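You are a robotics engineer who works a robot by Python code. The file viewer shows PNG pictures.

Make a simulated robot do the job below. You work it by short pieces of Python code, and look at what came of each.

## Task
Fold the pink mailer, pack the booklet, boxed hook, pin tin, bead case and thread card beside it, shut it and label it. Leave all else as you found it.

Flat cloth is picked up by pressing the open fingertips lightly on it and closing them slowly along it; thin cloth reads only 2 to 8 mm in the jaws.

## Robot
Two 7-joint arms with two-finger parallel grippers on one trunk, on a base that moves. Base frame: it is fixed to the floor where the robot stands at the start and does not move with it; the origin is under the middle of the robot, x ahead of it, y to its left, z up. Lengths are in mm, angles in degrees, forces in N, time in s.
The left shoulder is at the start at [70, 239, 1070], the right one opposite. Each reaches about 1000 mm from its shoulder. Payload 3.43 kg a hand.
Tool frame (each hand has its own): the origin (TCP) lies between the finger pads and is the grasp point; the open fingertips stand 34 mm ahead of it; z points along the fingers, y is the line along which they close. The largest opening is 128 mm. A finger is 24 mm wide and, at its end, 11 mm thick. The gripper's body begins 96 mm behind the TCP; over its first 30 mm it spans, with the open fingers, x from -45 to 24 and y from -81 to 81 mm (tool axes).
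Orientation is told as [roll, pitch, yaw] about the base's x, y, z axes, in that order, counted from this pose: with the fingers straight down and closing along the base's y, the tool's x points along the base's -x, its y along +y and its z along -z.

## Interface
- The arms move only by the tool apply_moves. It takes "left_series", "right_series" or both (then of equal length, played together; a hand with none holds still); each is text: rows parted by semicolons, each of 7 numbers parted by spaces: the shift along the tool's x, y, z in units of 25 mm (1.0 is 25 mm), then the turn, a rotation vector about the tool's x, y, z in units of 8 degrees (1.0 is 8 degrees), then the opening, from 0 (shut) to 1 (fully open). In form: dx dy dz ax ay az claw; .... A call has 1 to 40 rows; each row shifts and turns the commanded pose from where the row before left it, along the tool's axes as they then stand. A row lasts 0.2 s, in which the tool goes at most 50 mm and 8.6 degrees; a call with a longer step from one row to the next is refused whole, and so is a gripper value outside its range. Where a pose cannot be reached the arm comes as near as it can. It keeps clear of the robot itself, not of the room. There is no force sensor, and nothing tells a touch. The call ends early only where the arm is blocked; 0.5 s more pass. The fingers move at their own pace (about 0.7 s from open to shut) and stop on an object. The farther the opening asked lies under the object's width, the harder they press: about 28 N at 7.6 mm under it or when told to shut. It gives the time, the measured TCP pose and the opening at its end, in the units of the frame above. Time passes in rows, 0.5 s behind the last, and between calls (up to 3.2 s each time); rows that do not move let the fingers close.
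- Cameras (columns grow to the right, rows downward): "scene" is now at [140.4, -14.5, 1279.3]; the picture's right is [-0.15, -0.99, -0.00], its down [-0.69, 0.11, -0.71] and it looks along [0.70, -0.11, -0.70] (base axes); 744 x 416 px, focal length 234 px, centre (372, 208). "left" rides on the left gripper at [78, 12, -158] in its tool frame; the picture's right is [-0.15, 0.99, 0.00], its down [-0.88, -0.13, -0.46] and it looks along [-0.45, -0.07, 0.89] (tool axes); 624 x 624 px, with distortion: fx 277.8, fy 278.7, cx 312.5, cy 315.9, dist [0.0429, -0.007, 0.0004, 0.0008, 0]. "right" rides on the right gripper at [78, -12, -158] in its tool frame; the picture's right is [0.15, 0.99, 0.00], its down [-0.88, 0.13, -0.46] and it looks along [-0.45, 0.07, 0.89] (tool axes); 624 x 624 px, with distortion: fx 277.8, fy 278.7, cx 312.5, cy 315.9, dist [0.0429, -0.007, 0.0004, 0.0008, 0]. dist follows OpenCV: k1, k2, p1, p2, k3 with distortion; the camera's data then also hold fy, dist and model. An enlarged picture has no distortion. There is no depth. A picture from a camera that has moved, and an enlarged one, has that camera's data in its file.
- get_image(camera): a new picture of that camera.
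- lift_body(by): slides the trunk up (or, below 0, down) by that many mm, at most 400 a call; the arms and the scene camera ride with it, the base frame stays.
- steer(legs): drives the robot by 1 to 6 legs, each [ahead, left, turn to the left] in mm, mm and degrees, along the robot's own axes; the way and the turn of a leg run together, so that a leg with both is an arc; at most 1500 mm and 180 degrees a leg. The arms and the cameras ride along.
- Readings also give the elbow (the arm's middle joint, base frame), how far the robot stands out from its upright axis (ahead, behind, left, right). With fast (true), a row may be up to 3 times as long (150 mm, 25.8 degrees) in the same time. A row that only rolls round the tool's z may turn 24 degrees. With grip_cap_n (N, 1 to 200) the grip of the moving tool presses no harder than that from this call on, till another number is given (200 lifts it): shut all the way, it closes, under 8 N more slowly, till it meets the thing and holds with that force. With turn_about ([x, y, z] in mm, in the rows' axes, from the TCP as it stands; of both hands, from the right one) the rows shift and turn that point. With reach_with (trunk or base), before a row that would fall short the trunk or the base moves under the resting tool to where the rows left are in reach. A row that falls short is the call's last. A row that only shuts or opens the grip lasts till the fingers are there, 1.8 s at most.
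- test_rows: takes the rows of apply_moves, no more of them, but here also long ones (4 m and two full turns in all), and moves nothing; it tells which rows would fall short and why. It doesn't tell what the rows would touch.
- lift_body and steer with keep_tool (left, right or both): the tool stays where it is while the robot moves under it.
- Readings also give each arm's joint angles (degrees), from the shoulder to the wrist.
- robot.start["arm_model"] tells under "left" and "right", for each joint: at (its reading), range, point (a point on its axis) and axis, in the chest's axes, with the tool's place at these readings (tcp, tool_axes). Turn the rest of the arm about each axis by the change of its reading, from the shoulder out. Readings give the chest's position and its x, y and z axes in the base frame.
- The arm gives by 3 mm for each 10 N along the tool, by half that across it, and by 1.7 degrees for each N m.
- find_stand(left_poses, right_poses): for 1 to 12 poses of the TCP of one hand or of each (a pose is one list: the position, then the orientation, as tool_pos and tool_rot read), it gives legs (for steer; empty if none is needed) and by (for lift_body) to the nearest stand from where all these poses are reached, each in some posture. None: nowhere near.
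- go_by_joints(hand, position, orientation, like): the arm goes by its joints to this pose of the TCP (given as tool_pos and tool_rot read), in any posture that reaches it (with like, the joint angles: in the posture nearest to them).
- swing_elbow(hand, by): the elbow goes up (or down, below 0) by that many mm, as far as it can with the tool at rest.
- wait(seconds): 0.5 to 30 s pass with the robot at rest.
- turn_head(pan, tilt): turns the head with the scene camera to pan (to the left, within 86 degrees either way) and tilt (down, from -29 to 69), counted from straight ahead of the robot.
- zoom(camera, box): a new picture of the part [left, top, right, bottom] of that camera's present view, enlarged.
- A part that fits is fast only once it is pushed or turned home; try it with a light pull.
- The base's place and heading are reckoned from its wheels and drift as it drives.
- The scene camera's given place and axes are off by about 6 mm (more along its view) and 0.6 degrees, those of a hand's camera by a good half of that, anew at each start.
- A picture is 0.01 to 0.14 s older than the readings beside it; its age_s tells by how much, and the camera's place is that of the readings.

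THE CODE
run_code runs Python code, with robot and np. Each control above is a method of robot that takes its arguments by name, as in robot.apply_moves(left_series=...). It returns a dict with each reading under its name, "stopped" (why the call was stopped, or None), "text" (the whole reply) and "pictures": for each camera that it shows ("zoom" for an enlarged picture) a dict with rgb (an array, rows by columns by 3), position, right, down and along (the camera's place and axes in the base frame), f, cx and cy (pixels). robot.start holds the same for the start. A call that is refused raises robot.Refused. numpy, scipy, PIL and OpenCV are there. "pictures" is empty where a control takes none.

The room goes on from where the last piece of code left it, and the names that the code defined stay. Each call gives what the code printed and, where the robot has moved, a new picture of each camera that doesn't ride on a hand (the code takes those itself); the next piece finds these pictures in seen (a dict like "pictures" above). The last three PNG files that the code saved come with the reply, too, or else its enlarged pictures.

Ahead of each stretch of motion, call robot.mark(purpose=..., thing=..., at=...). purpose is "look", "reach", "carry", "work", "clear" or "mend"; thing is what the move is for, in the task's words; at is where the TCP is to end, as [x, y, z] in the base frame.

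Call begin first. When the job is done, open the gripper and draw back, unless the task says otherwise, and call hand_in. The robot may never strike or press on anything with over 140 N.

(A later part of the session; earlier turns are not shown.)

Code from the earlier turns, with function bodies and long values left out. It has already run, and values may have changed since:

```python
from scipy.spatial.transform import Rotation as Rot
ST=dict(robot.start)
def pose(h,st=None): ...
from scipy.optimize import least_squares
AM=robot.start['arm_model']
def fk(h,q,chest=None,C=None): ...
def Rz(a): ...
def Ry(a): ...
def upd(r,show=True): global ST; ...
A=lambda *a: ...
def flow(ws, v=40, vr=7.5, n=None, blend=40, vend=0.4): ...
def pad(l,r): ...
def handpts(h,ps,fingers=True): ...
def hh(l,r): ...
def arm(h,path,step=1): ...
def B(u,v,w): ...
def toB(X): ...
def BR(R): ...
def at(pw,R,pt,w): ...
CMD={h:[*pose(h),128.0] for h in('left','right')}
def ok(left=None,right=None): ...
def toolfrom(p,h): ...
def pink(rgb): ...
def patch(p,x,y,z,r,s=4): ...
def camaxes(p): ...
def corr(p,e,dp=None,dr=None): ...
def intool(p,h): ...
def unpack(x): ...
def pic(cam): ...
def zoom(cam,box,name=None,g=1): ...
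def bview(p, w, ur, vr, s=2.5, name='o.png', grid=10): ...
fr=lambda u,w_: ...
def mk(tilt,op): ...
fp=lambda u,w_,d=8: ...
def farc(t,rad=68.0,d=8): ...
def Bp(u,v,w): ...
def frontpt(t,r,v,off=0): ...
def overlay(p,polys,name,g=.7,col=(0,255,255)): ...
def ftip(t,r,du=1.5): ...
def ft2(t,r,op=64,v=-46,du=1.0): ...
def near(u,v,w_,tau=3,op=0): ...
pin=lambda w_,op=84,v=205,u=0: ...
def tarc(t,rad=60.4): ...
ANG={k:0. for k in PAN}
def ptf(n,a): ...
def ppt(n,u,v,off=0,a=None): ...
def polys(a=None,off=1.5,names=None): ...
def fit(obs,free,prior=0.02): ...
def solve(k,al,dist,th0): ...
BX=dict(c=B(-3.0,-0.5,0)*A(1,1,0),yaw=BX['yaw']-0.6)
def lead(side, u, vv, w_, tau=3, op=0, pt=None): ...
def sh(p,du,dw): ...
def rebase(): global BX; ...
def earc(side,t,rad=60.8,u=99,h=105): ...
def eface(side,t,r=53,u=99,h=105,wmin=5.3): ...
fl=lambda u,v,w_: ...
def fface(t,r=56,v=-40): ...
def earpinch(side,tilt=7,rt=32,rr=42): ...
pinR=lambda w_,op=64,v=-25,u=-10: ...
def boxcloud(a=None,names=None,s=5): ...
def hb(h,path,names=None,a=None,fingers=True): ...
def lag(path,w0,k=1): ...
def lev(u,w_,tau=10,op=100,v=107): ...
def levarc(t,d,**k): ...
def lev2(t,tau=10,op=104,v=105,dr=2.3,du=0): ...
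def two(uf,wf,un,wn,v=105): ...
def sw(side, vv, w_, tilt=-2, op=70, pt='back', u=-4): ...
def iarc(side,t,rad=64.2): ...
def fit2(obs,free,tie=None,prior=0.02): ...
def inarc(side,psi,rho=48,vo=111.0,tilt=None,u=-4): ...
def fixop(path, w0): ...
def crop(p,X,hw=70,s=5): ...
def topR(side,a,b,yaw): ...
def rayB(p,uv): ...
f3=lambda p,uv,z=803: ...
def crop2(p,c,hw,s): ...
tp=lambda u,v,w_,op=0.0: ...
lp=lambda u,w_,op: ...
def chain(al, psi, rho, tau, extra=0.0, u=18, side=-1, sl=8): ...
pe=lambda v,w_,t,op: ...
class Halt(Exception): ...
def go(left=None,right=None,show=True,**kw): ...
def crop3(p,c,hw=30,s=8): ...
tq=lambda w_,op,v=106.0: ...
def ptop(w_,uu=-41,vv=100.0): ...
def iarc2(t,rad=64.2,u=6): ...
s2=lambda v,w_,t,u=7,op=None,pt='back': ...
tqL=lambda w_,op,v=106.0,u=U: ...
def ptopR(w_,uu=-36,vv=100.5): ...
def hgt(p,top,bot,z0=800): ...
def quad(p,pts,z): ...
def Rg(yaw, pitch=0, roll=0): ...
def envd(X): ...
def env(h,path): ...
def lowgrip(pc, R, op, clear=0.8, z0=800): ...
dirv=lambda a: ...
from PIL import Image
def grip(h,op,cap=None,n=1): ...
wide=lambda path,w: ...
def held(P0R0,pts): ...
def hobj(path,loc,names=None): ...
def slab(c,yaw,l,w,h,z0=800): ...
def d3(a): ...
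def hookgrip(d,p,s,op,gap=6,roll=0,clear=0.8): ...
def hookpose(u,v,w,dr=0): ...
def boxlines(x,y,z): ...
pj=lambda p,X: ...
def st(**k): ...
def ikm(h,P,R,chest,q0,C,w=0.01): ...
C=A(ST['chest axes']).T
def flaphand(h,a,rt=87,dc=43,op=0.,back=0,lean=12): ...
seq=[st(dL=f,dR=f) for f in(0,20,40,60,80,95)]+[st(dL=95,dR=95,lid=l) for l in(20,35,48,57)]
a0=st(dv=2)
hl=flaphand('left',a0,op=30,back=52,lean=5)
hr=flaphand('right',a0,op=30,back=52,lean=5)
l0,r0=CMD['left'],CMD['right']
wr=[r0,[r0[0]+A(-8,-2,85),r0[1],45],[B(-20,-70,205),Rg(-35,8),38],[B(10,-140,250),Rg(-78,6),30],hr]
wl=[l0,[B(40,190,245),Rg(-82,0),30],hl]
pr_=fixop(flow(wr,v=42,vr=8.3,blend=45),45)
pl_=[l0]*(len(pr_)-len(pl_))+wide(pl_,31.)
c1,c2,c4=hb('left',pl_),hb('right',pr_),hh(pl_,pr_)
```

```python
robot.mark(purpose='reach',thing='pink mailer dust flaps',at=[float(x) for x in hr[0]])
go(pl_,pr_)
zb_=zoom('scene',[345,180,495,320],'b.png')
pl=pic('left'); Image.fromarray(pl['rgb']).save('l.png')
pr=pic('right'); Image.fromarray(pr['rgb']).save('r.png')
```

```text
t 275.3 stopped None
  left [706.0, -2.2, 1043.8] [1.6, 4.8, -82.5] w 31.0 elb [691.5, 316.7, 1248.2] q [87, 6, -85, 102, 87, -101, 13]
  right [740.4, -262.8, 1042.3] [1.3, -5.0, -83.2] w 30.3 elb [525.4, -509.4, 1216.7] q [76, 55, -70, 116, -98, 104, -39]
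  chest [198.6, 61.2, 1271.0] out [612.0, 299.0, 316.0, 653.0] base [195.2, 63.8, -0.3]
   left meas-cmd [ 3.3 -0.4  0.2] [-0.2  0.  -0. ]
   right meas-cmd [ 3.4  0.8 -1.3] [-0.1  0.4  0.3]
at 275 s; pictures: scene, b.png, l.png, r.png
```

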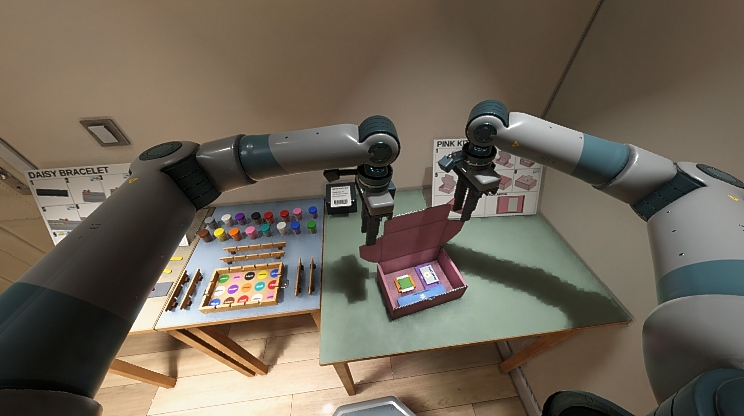

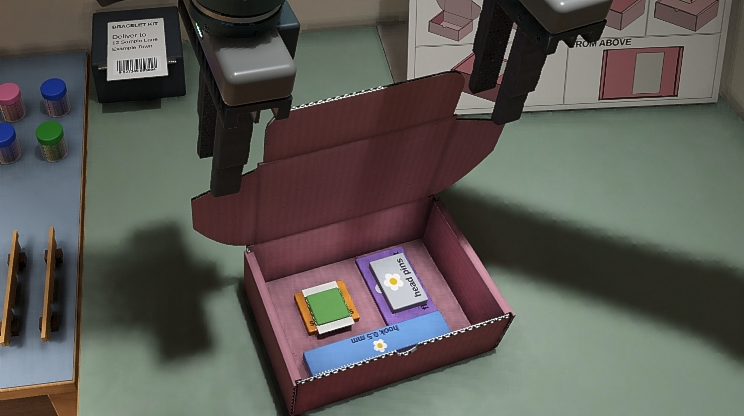

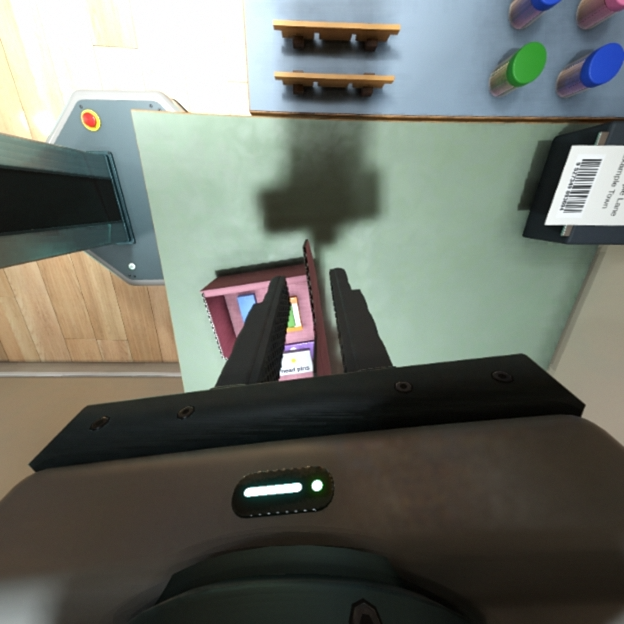

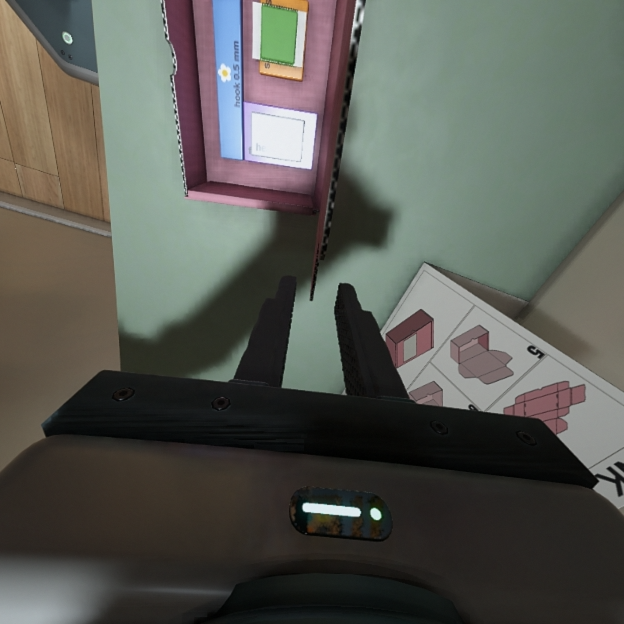

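```python
zlabL=zoom('left',[504,115,624,255],'a.png');zlabS=zoom('scene',[320,178,364,220],'b.png')
robot.mark(purpose='reach',thing='pink mailer dust flaps',at=[float(x) for x in hr[0]])
r=robot.steer(legs=[[-130,5,0]],keep_tool='both');upd(r,True);print(r['stopped'])
for h in('left','right'):
    P,R=pose(h);print(h,P-CMD[h][0]);CMD[h]=[P,R,CMD[h][2]]
zb_=zoom('scene',[345,160,485,290],'c.png')
```

```text
t 278.6 stopped None
  left [706.4, -0.9, 1041.0] [1.4, 4.9, -82.3] w 31.0 elb [563.5, 289.8, 1260.3] q [88, 2, -85, 75, 84, -98, -10]
  right [744.4, -263.1, 1042.2] [1.3, -5.0, -83.5] w 30.3 elb [461.6, -441.6, 1227.2] q [79, 43, -72, 88, -103, 102, -55]
  chest [71.1, 67.6, 1274.5] out [743.0, 299.0, 303.0, 596.0] base [68.0, 68.2, -0.2]
None
left [ 3.7  0.9 -2.6]
right [ 7.4  0.5 -1.4]
at 279 s; pictures: scene, a.png, b.png, c.png
```

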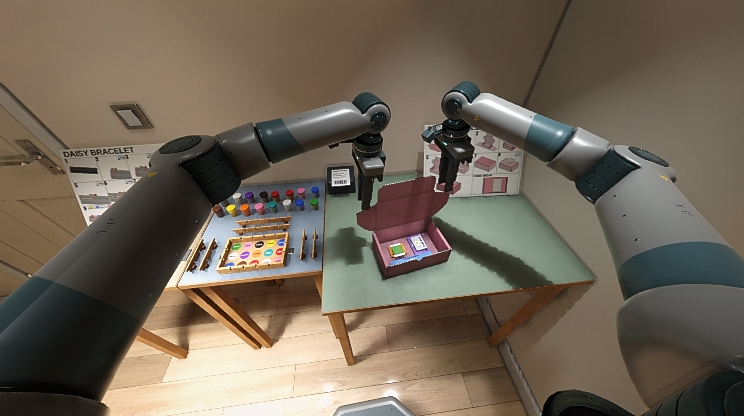

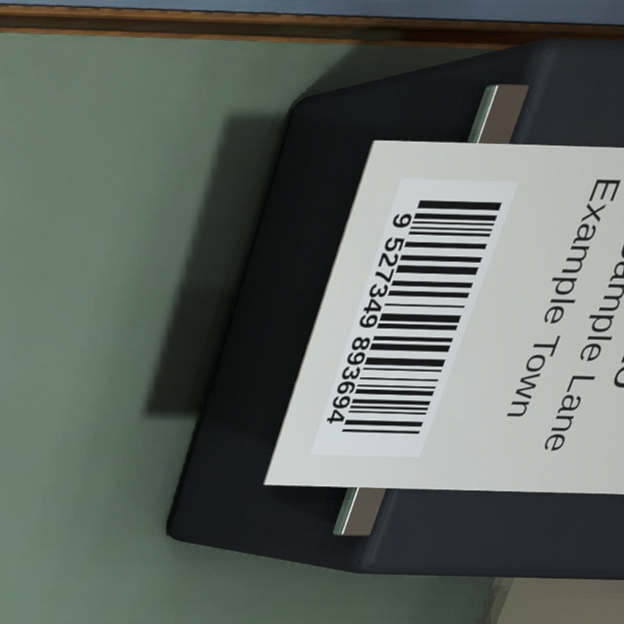

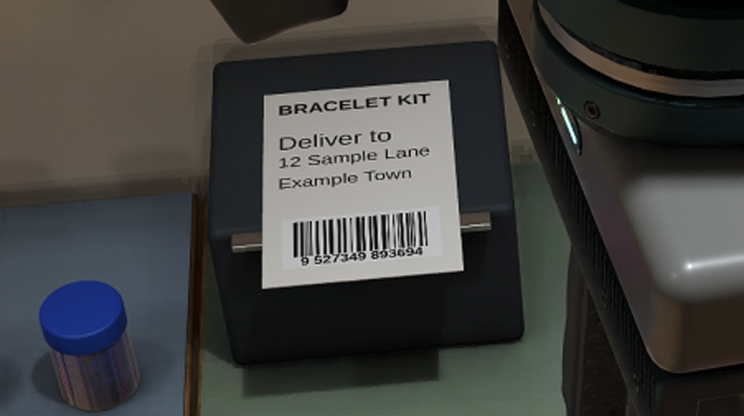

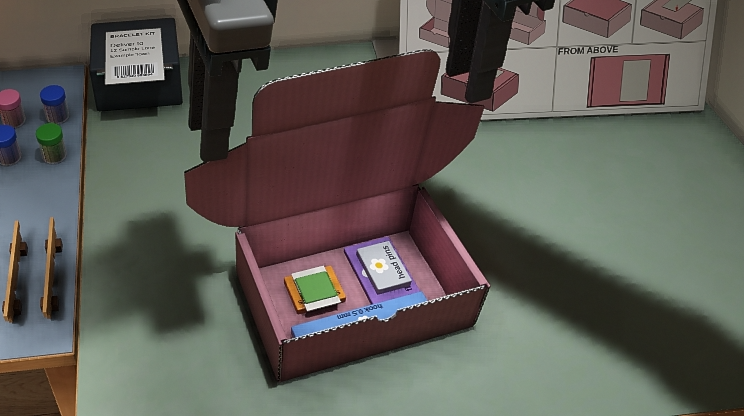

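```python
zs=zoom('scene',[350,168,462,284],'a.png')
zl=zoom('left',[180,210,380,410],'b.png')
zr=zoom('right',[150,60,410,320],'c.png')
```

```text
at 279 s; pictures: a.png, b.png, c.png
```

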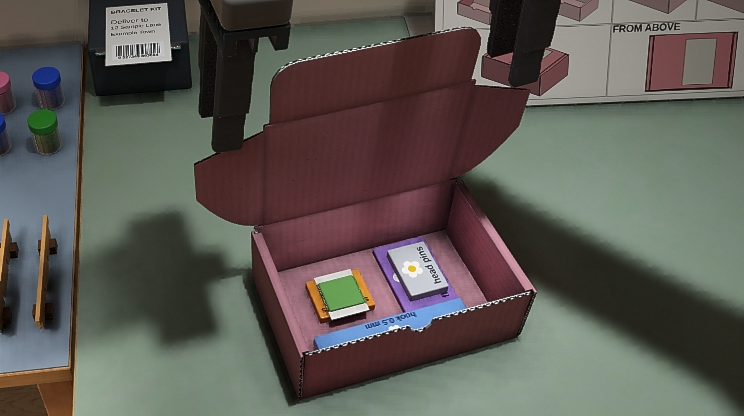

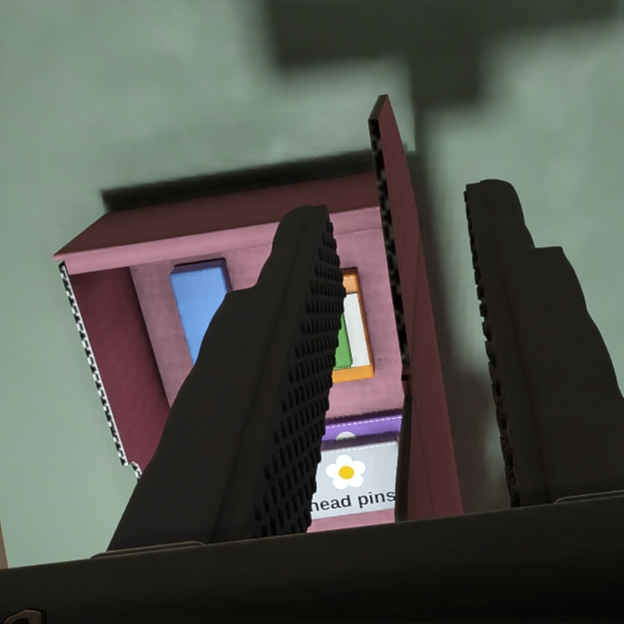

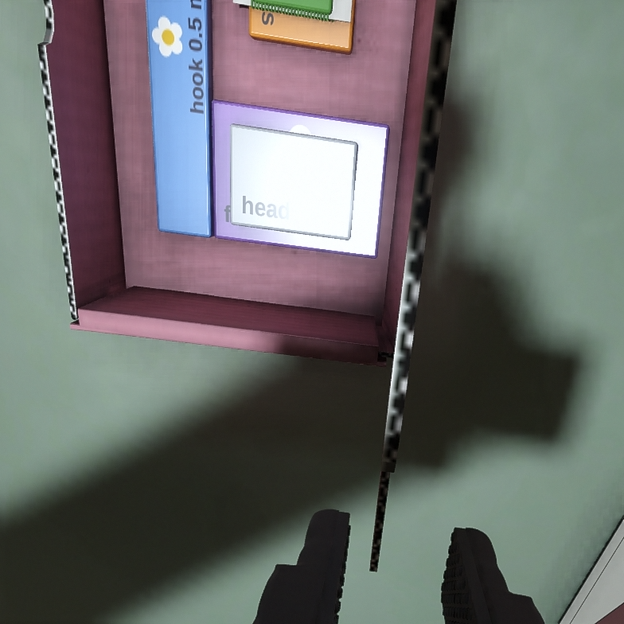

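```python
NM=['front','back','lid','tuck','dL','dR','sL','sR','oL','oR']
overlay(zs,polys(names=NM),'a.png');overlay(zl,polys(names=NM),'b.png');overlay(zr,polys(names=NM),'c.png')
```

```text
at 279 s; pictures: a.png, b.png, c.png
```

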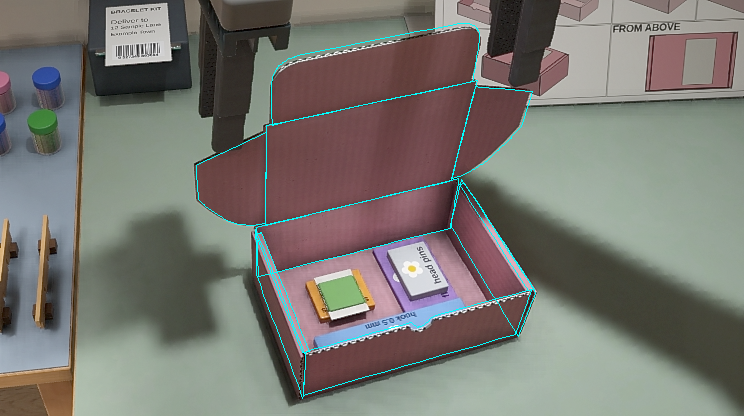

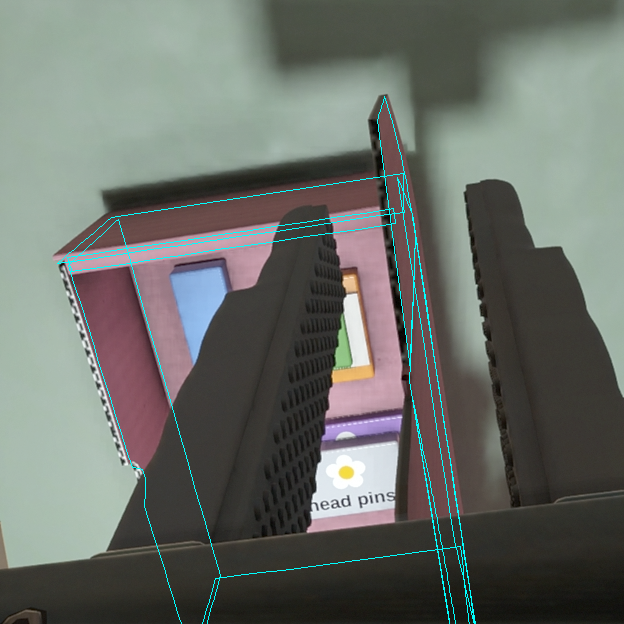

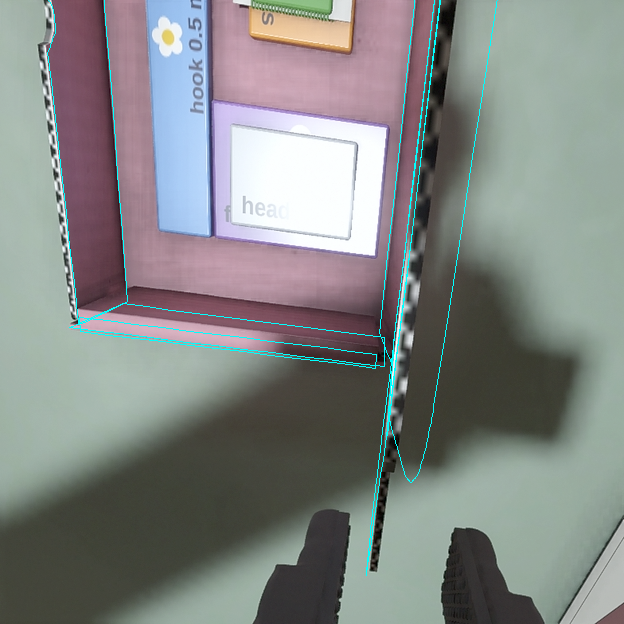

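```python
obs=[(zl,'dL',243,158.5,0,(374,120)),(zl,'dL',198,158.5,0,(384,96)),(zl,'dL',264.5,96.5,0,(406,378)),(zl,'front',-139.3,105,0,(63,263)),(zl,'front',-139.3,10.5,0,(124,464)),
(zr,'dR',243,-158.5,0,(374,571)),(zr,'front',-139.3,-105,0,(74,320)),(zr,'front',-139.3,-10.5,0,(42,45)),(zr,'tuck',314,-92,0,(392,445)),
(zs,'dL',243,158.5,1.5,(195,164)),(zs,'dR',243,-158.5,1.5,(528,91)),(zs,'front',-139.3,105,0,(302,355)),(zs,'front',-139.3,-105,0,(535,291)),(zs,'lid',272,96.5,1.5,(264,126)),(zs,'tuck',336,0,0,(384,44))]
fit(obs,['du','dv','dyaw','lid','tuck','dL','dR'])
overlay(zs,polys(names=NM,off=0),'a.png');overlay(zl,polys(names=NM,off=0),'b.png');overlay(zr,polys(names=NM,off=0),'c.png')
```

```text
{'du': np.float64(-0.7), 'dv': np.float64(1.6), 'dyaw': np.float64(-0.0), 'lid': np.float64(6.7), 'tuck': np.float64(-0.2), 'dL': np.float64(0.5), 'dR': np.float64(-1.6)} res [1.5 1.4 4.  0.4 1.1 0.8 0.4 0.6 5.3 2.6 2.4 2.7 3.4 1.6 2.1]
at 279 s; pictures: a.png, b.png, c.png
```

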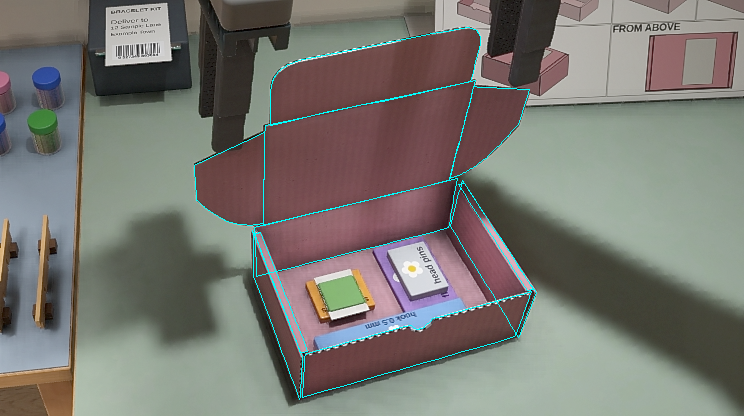

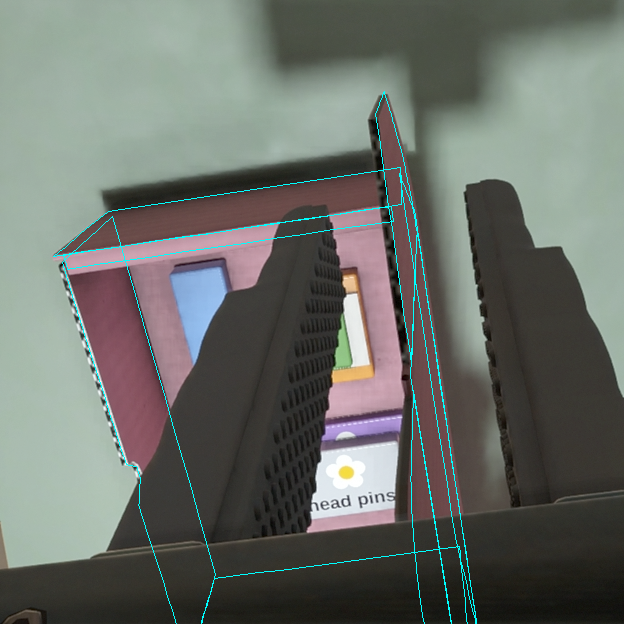

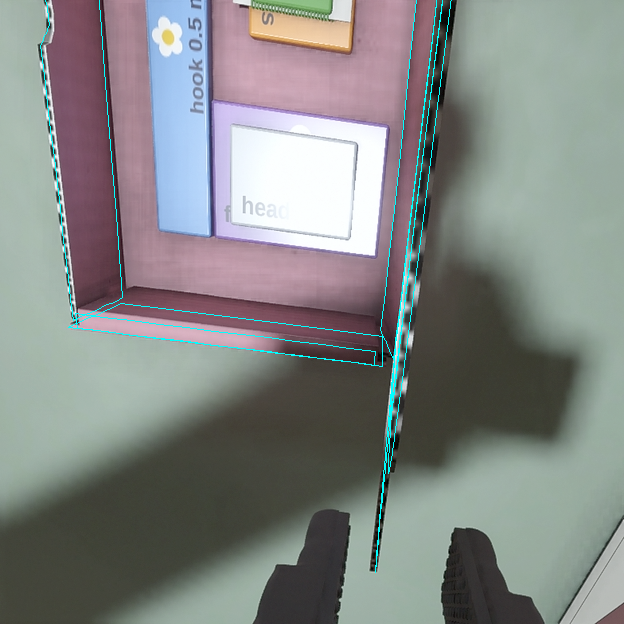

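```python
rebase();ANG.update(dL=0.,dR=0.,tuck=0.)
a0=st()
gl=flaphand('left',a0,op=20);gr=flaphand('right',a0,op=20)
ml=flaphand('left',a0,op=30,back=34,lean=9);mr=flaphand('right',a0,op=30,back=34,lean=9);ml[2]=CMD['left'][2];mr[2]=CMD['right'][2]
pl_=flow([CMD['left'],ml,[gl[0],gl[1],ml[2]]],v=16,blend=12);pr_=flow([CMD['right'],mr,[gr[0],gr[1],mr[2]]],v=16,blend=12,n=len(pl_))
pl_[-1][2]=pr_[-1][2]=20.
c1,c2,c4=hb('left',pl_),hb('right',pr_),hh(pl_,pr_);print(len(pl_),len(pr_),c1,c2,c4)
seq=[st(dL=f,dR=f) for f in(10,20,40,60,80,95)]+[st(dL=95,dR=95,lid=l) for l in(14,20,28,35,42,48,57)]
if ok(pl_+[flaphand('left',a,op=3) for a in seq],pr_+[flaphand('right',a,op=3) for a in seq]) and c4.min()>=18 and min(c1.min(),c2.min())>=6:
    go(pl_,pr_)
    zs=zoom('scene',[350,160,462,276],'a.png');zl=zoom('left',[200,200,400,400],'b.png');zr=zoom('right',[220,180,420,380],'c.png')
```

```text
{'c': array([ 650.5, -142.4,    0. ]), 'yaw': np.float64(7.572273394662109)}
5 6 [18. 15. 16. 14.  8.] [17. 14. 15. 15. 15. 10.] [52. 33. 25. 20. 21. 24.]
test: every row is in reach
t 281.2 stopped None
  left [704.9, -1.1, 992.7] [2.1, 12.0, -82.1] w 20.1 elb [561.5, 265.5, 1241.3] q [85, -2, -90, 70, 81, -100, -10]
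  right [736.7, -263.1, 991.3] [1.9, -12.2, -82.6] w 19.3 elb [462.7, -439.3, 1205.0] q [76, 42, -76, 91, -111, 101, -52]
  chest [70.7, 67.5, 1274.6] out [733.0, 299.0, 299.0, 589.0] base [68.1, 68.2, -0.2]
   left meas-cmd [1.7 0.6 1.5] [ 0.  -0.2 -0.1]
   right meas-cmd [-1.4  1.2  0.1] [-0.2 -0.1  0.2]
at 281 s; pictures: scene, a.png, b.png, c.png
```

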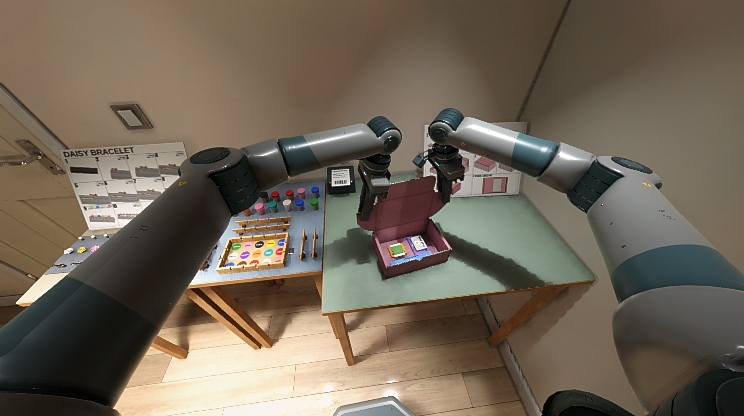

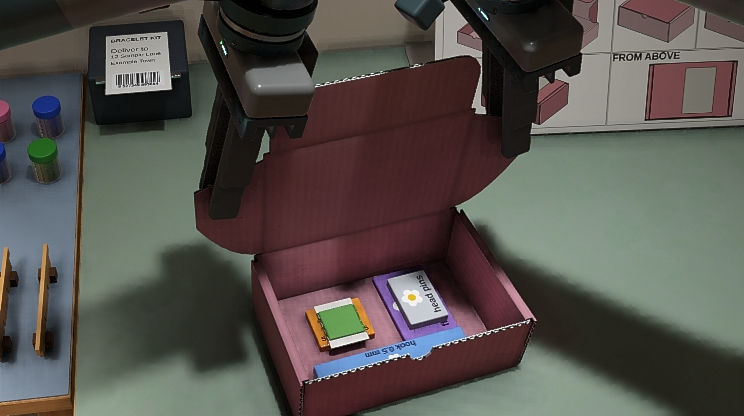

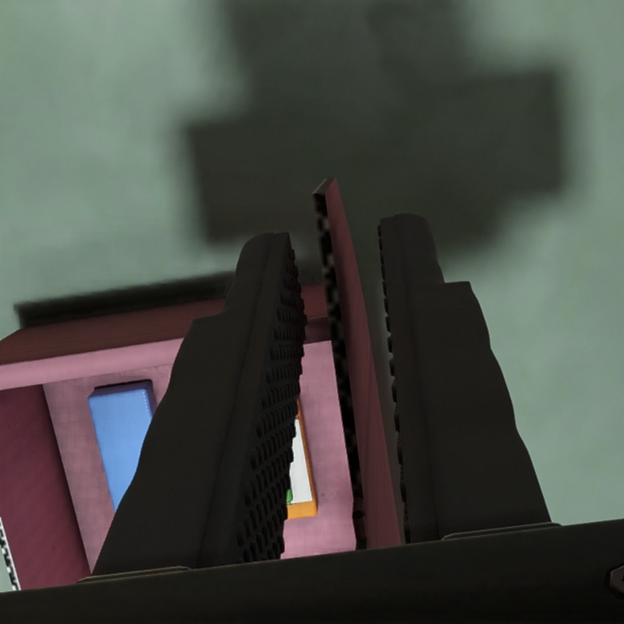

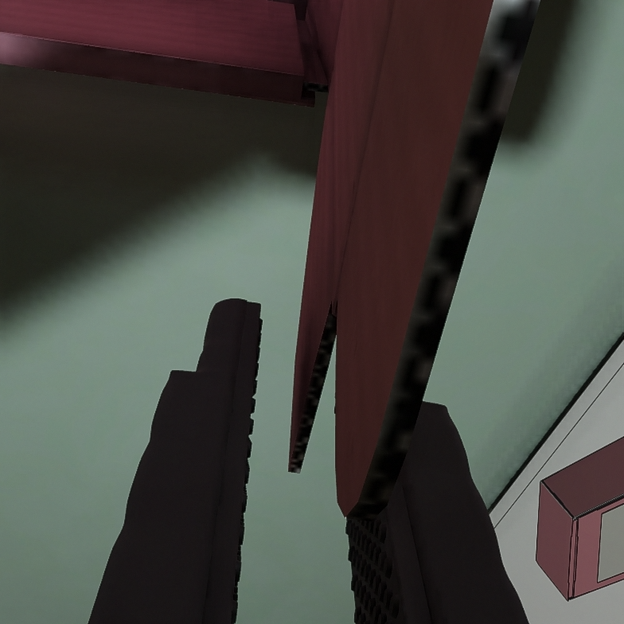

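```python
go([[gl[0],gl[1],0.]],[[gr[0],gr[1],0.]],grip_cap_n=25)
wl_,wr_=ST['left_gripper_width'],ST['right_gripper_width']
def ease(n): 
    w=np.ones(n);w[0]=w[-1]=0.45;w[1]=w[-2]=0.85;return np.cumsum(w)/w.sum()
fs=95*ease(14)
pl_=[flaphand('left',st(dL=f,dR=f)) for f in fs];pr_=[flaphand('right',st(dL=f,dR=f)) for f in fs]
robot.mark(purpose='work',thing='pink mailer dust flaps',at=[float(x) for x in pr_[-1][0]])
if 0.5<wl_<5 and 0.5<wr_<5 and ok(pl_,pr_):
    go(pl_,pr_)
    ANG.update(dL=95,dR=95)
    zs=zoom('scene',[350,160,462,286],'a.png');pl=pic('left');pr=pic('right')
    zl=zoom('left',[150,150,450,450],'b.png');zr=zoom('right',[170,130,470,430],'c.png')
```

```text
t 282.4 stopped None
  left [704.8, -0.9, 992.7] [2.1, 12.1, -82.1] w 1.7 elb [561.5, 265.5, 1241.3] q [85, -2, -90, 70, 81, -100, -10]
  right [736.6, -263.4, 991.1] [2.1, -12.1, -82.9] w 2.0 elb [462.7, -439.3, 1205.0] q [76, 43, -76, 91, -111, 101, -52]
  chest [70.7, 67.5, 1274.6] out [733.0, 299.0, 299.0, 590.0] base [68.1, 68.2, -0.2]
   left meas-cmd [1.6 0.8 1.5] [ 0.1 -0.2 -0.1]
   right meas-cmd [-1.5  0.9 -0.1] [-0.1 -0.2 -0. ]
test: every row is in reach
t 285.7 stopped None
  left [674.3, -42.3, 992.8] [0.0, 10.3, 12.1] w 1.7 elb [556.1, 270.8, 1200.9] q [79, -1, -80, 70, 86, -97, 82]
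  right [696.7, -230.0, 989.4] [-0.2, -10.4, -177.4] w 2.0 elb [464.3, -435.2, 1213.6] q [78, 42, -78, 87, -92, 101, 42]
  chest [72.2, 68.1, 1276.4] out [762.0, 299.0, 299.0, 586.0] base [68.1, 68.3, -0.2]
   left meas-cmd [1.4 2.9 2.7] [ 0.1  0.1 -0.5]
   right meas-cmd [-0.8  0.3 -0.7] [ 0.   0.2 -0. ]
at 286 s; pictures: scene, a.png, b.png, c.png
```

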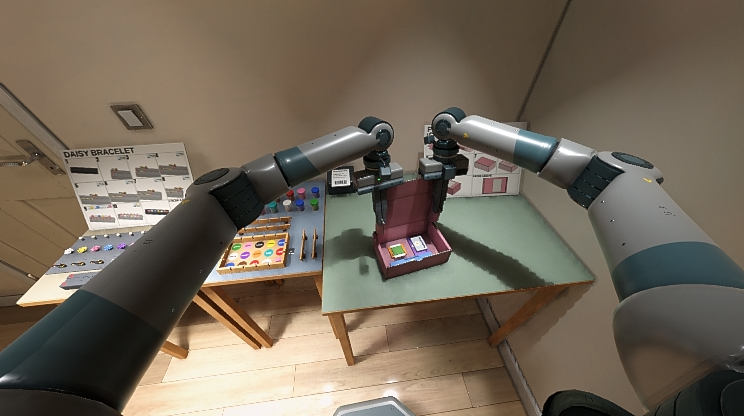

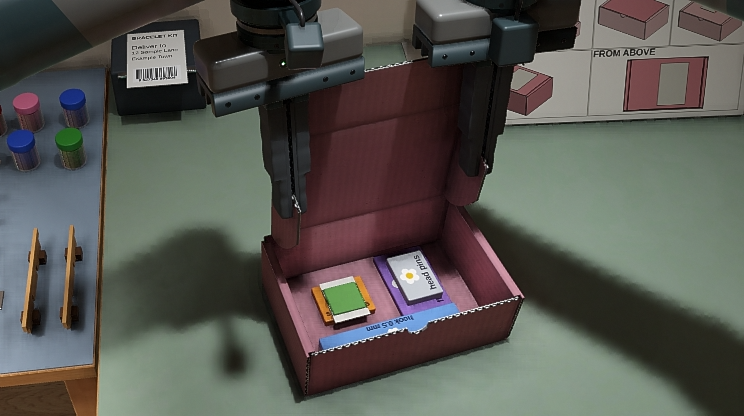

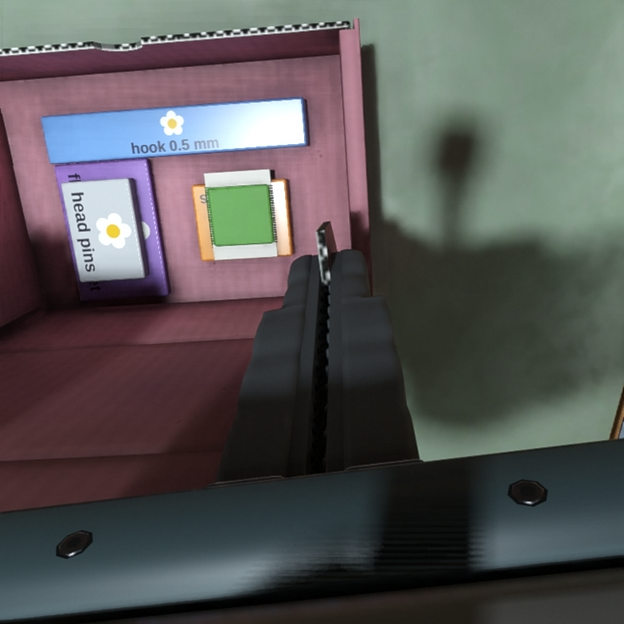

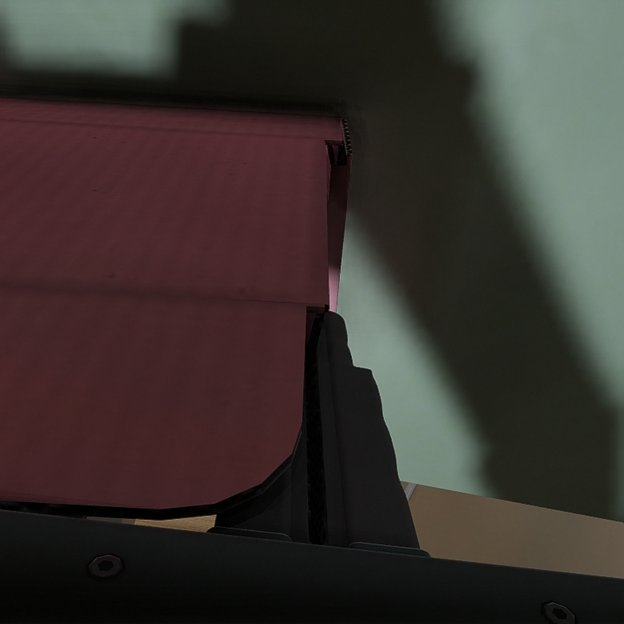

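```python
zs2=zoom('scene',[380,205,450,255],'a.png')
overlay(zs2,polys(names=NM,off=0),'b.png');overlay(zl,polys(names=NM,off=0),'c.png')
```

```text
at 286 s; pictures: a.png, b.png, c.png
```

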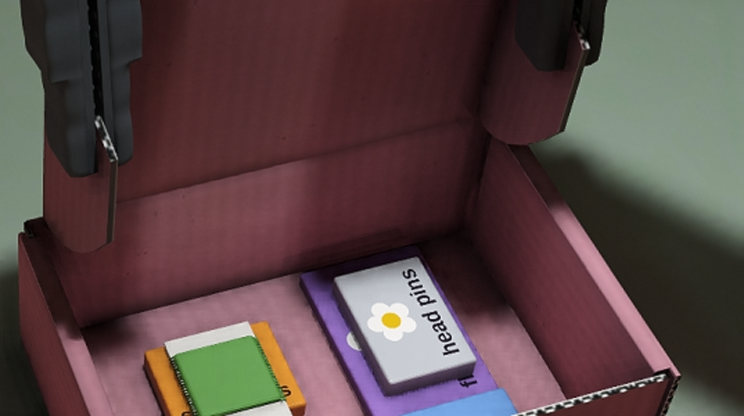

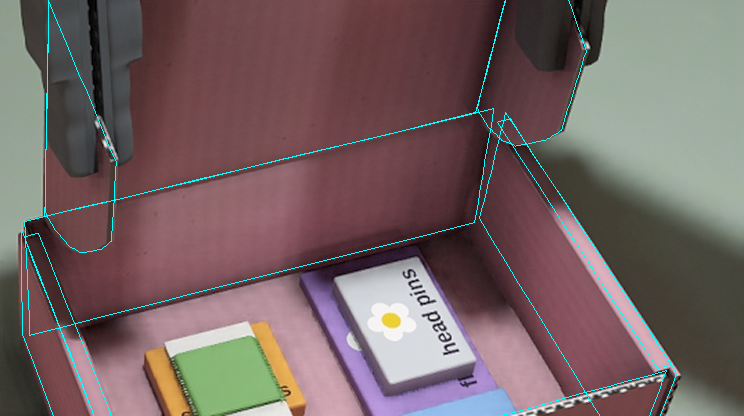

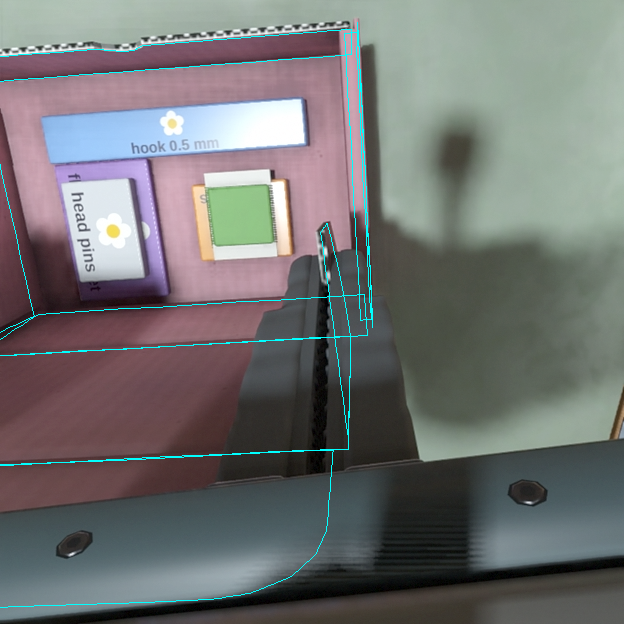

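```python
l0_=ANG['lid'];ls=l0_+(57-l0_)*ease(10)
pl_=[flaphand('left',st(lid=l)) for l in ls];pr_=[flaphand('right',st(lid=l)) for l in ls]
robot.mark(purpose='work',thing='pink mailer lid',at=[float(x) for x in pr_[-1][0]])
if ok(pl_,pr_):
    go(pl_,pr_)
    ANG.update(lid=57)
    zs=zoom('scene',[350,180,462,286],'a.png')
    zl=zoom('left',[100,100,500,500],'b.png');zr=zoom('right',[120,80,520,480],'c.png')
```

```text
test: every row is in reach
t 288.2 stopped None
  left [595.3, -53.1, 917.9] [-5.3, -40.1, 13.9] w 1.7 elb [547.5, 243.9, 1170.8] q [77, -4, -106, 107, 38, -101, 127]
  right [620.4, -239.6, 917.1] [-5.2, 40.8, -179.0] w 2.0 elb [294.7, -547.7, 1158.3] q [52, 66, -78, 131, -154, 62, 74]
  chest [69.7, 68.2, 1274.0] out [587.0, 299.0, 301.0, 695.0] base [68.1, 68.2, -0.2]
   left meas-cmd [-1.   2.3  1.3] [-0.1 -0.2 -0.2]
   right meas-cmd [-0.5  0.9  0.5] [ 0.1 -0.9 -0.2]
at 288 s; pictures: scene, a.png, b.png, c.png
```

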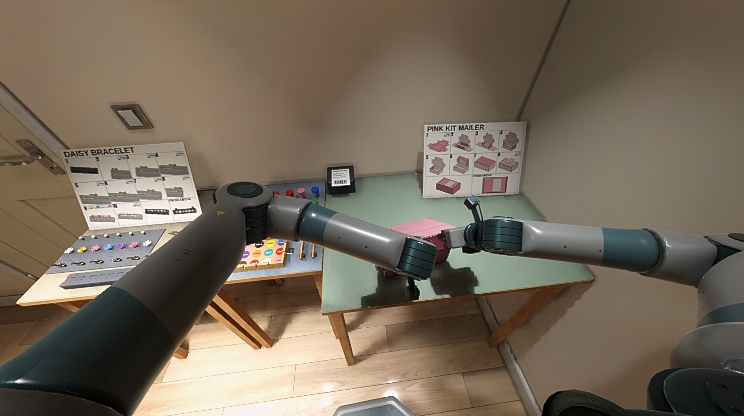

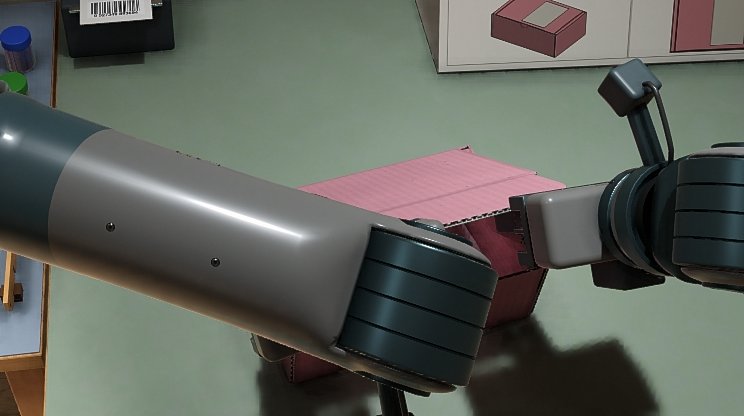

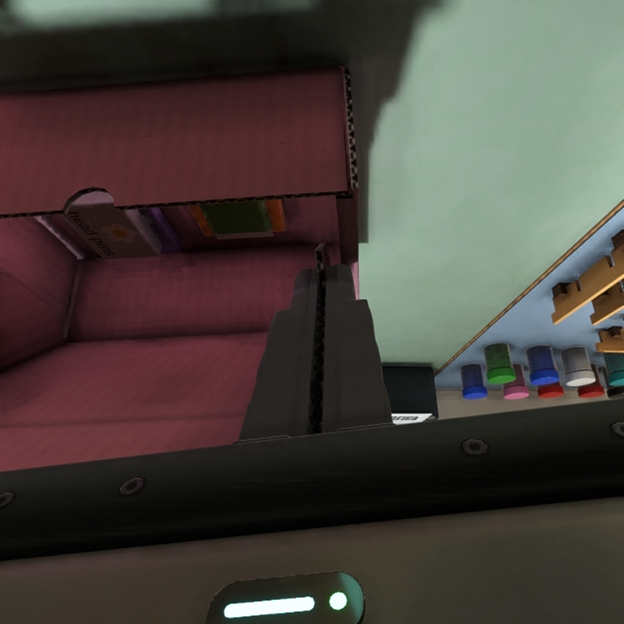

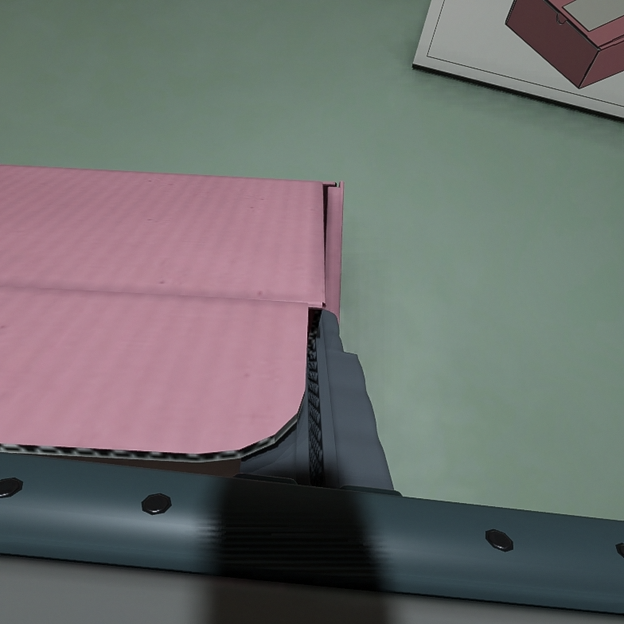

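```python
robot.mark(purpose='clear',thing='pink mailer dust flaps',at=[float(x) for x in flaphand('right',st(),back=45)[0]])
go([[CMD['left'][0],CMD['left'][1],22.]],[[CMD['right'][0],CMD['right'][1],22.]])
zs=zoom('scene',[350,180,462,286],'a.png')
zl=zoom('left',[100,100,500,500],'b.png');zr=zoom('right',[120,80,520,480],'c.png')
```

```text
t 288.8 stopped None
  left [594.6, -55.6, 916.6] [-5.3, -40.1, 13.8] w 21.5 elb [549.9, 244.5, 1170.8] q [77, -4, -106, 107, 38, -101, 127]
  right [619.8, -240.5, 918.1] [-5.4, 40.2, -179.1] w 21.8 elb [294.7, -547.7, 1158.3] q [52, 66, -78, 131, -154, 63, 74]
  chest [69.9, 68.0, 1273.9] out [586.0, 299.0, 301.0, 695.0] base [68.1, 68.2, -0.2]
   left meas-cmd [-1.7 -0.2 -0. ] [-0.1 -0.2 -0.3]
   right meas-cmd [-1.1 -0.   1.5] [ 0.2 -0.3 -0.1]
at 289 s; pictures: scene, a.png, b.png, c.png
```

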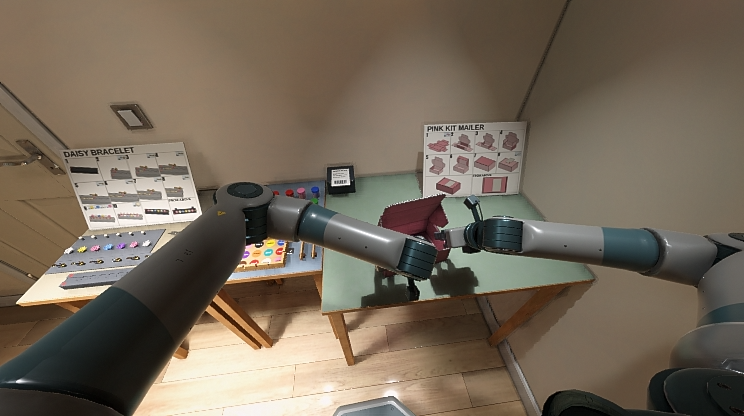

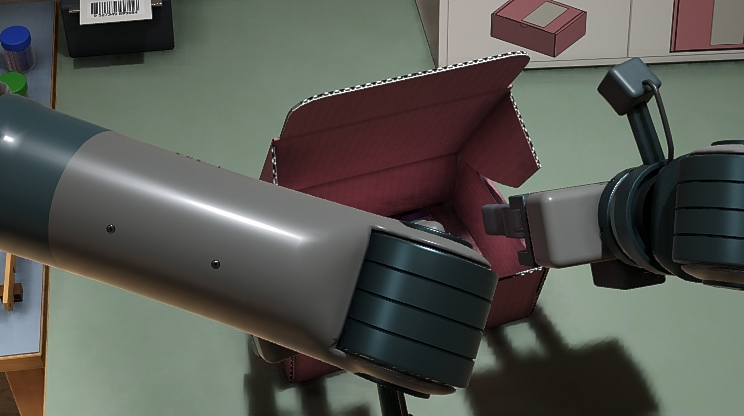

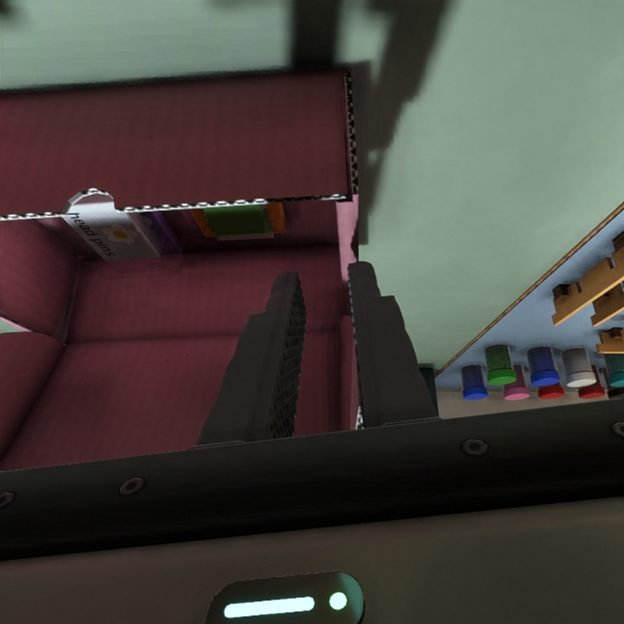

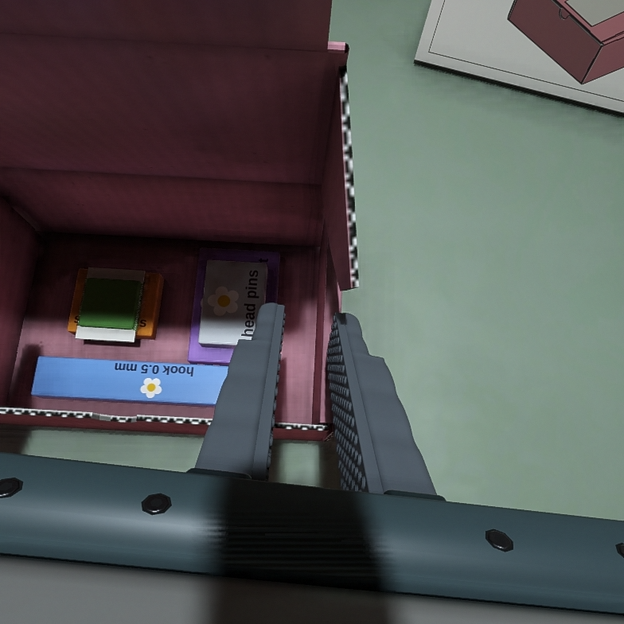

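```python
zs=zoom('scene',[380,185,460,255],'a.png')
zl=zoom('left',[60,180,420,420],'b.png');zr=zoom('right',[230,60,430,360],'c.png')
```

```text
at 289 s; pictures: a.png, b.png, c.png
```

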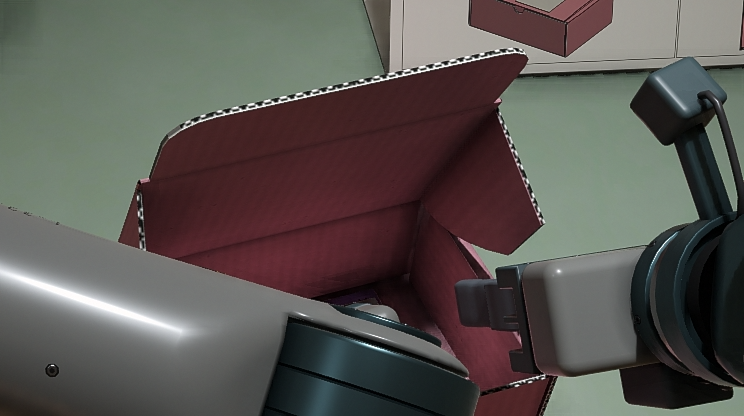

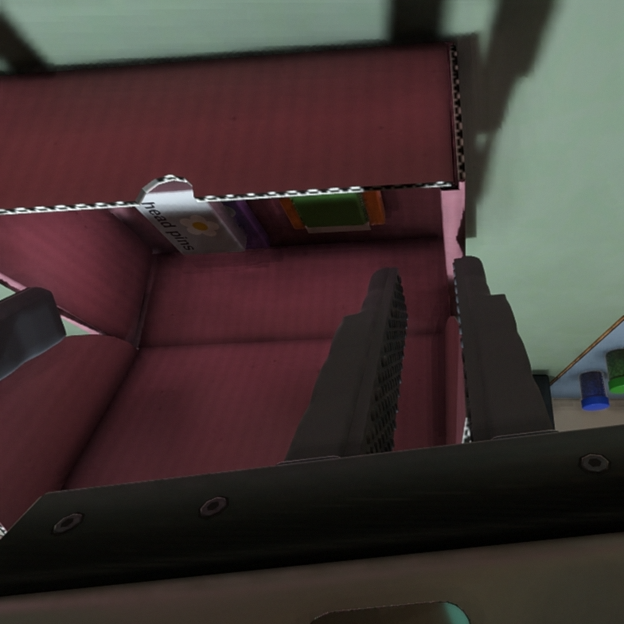

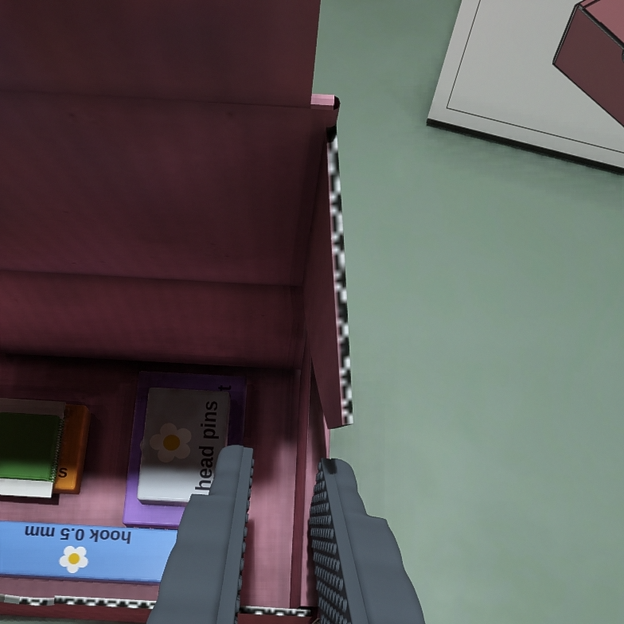

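```python
ANG.update(lid=30,dL=85,dR=82,tuck=0)
obs=[(zr,'dR',243,-158.5,0,(347,423)),(zr,'dR',264.5,-97.5,0,(333,130)),(zr,'lid',272,-96.5,0,(336,101)),(zr,'lid',138.5,-96.5,1.5,(303,288)),
(zs,'dR',243,-158.5,0,(543,223)),(zs,'dR',198,-158.5,0,(509,256)),(zs,'lid',272,96.5,0,(139,181)),(zs,'lid',272,-96.5,0,(499,102)),(zs,'tuck',336,0,0,(362,81)),
(zl,'front',-139.3,105,0,(455,185)),(zl,'front',-139.3,10.5,0,(198,199)),(zl,'front',-139.3,-10.5,0,(138,201)),(zl,'lid',138.5,-96.5,1.5,(137,349)),(zl,'dL',243,158.5,0,(464,420))]
fit(obs,['du','dv','dyaw','back','lid','tuck','dL','dR'])
overlay(zs,polys(names=NM,off=0),'a.png');overlay(zl,polys(names=NM,off=0),'b.png');overlay(zr,polys(names=NM,off=0),'c.png')
```

```text
{'du': np.float64(4.3), 'dv': np.float64(-0.2), 'dyaw': np.float64(-0.5), 'back': np.float64(90.3), 'lid': np.float64(21.2), 'tuck': np.float64(-0.2), 'dL': np.float64(82.4), 'dR': np.float64(80.3)} res [0.2 1.6 0.9 1.6 2.  0.7 0.1 0.4 1.5 0.4 0.9 0.9 3.5 2.5]
at 289 s; pictures: a.png, b.png, c.png
```

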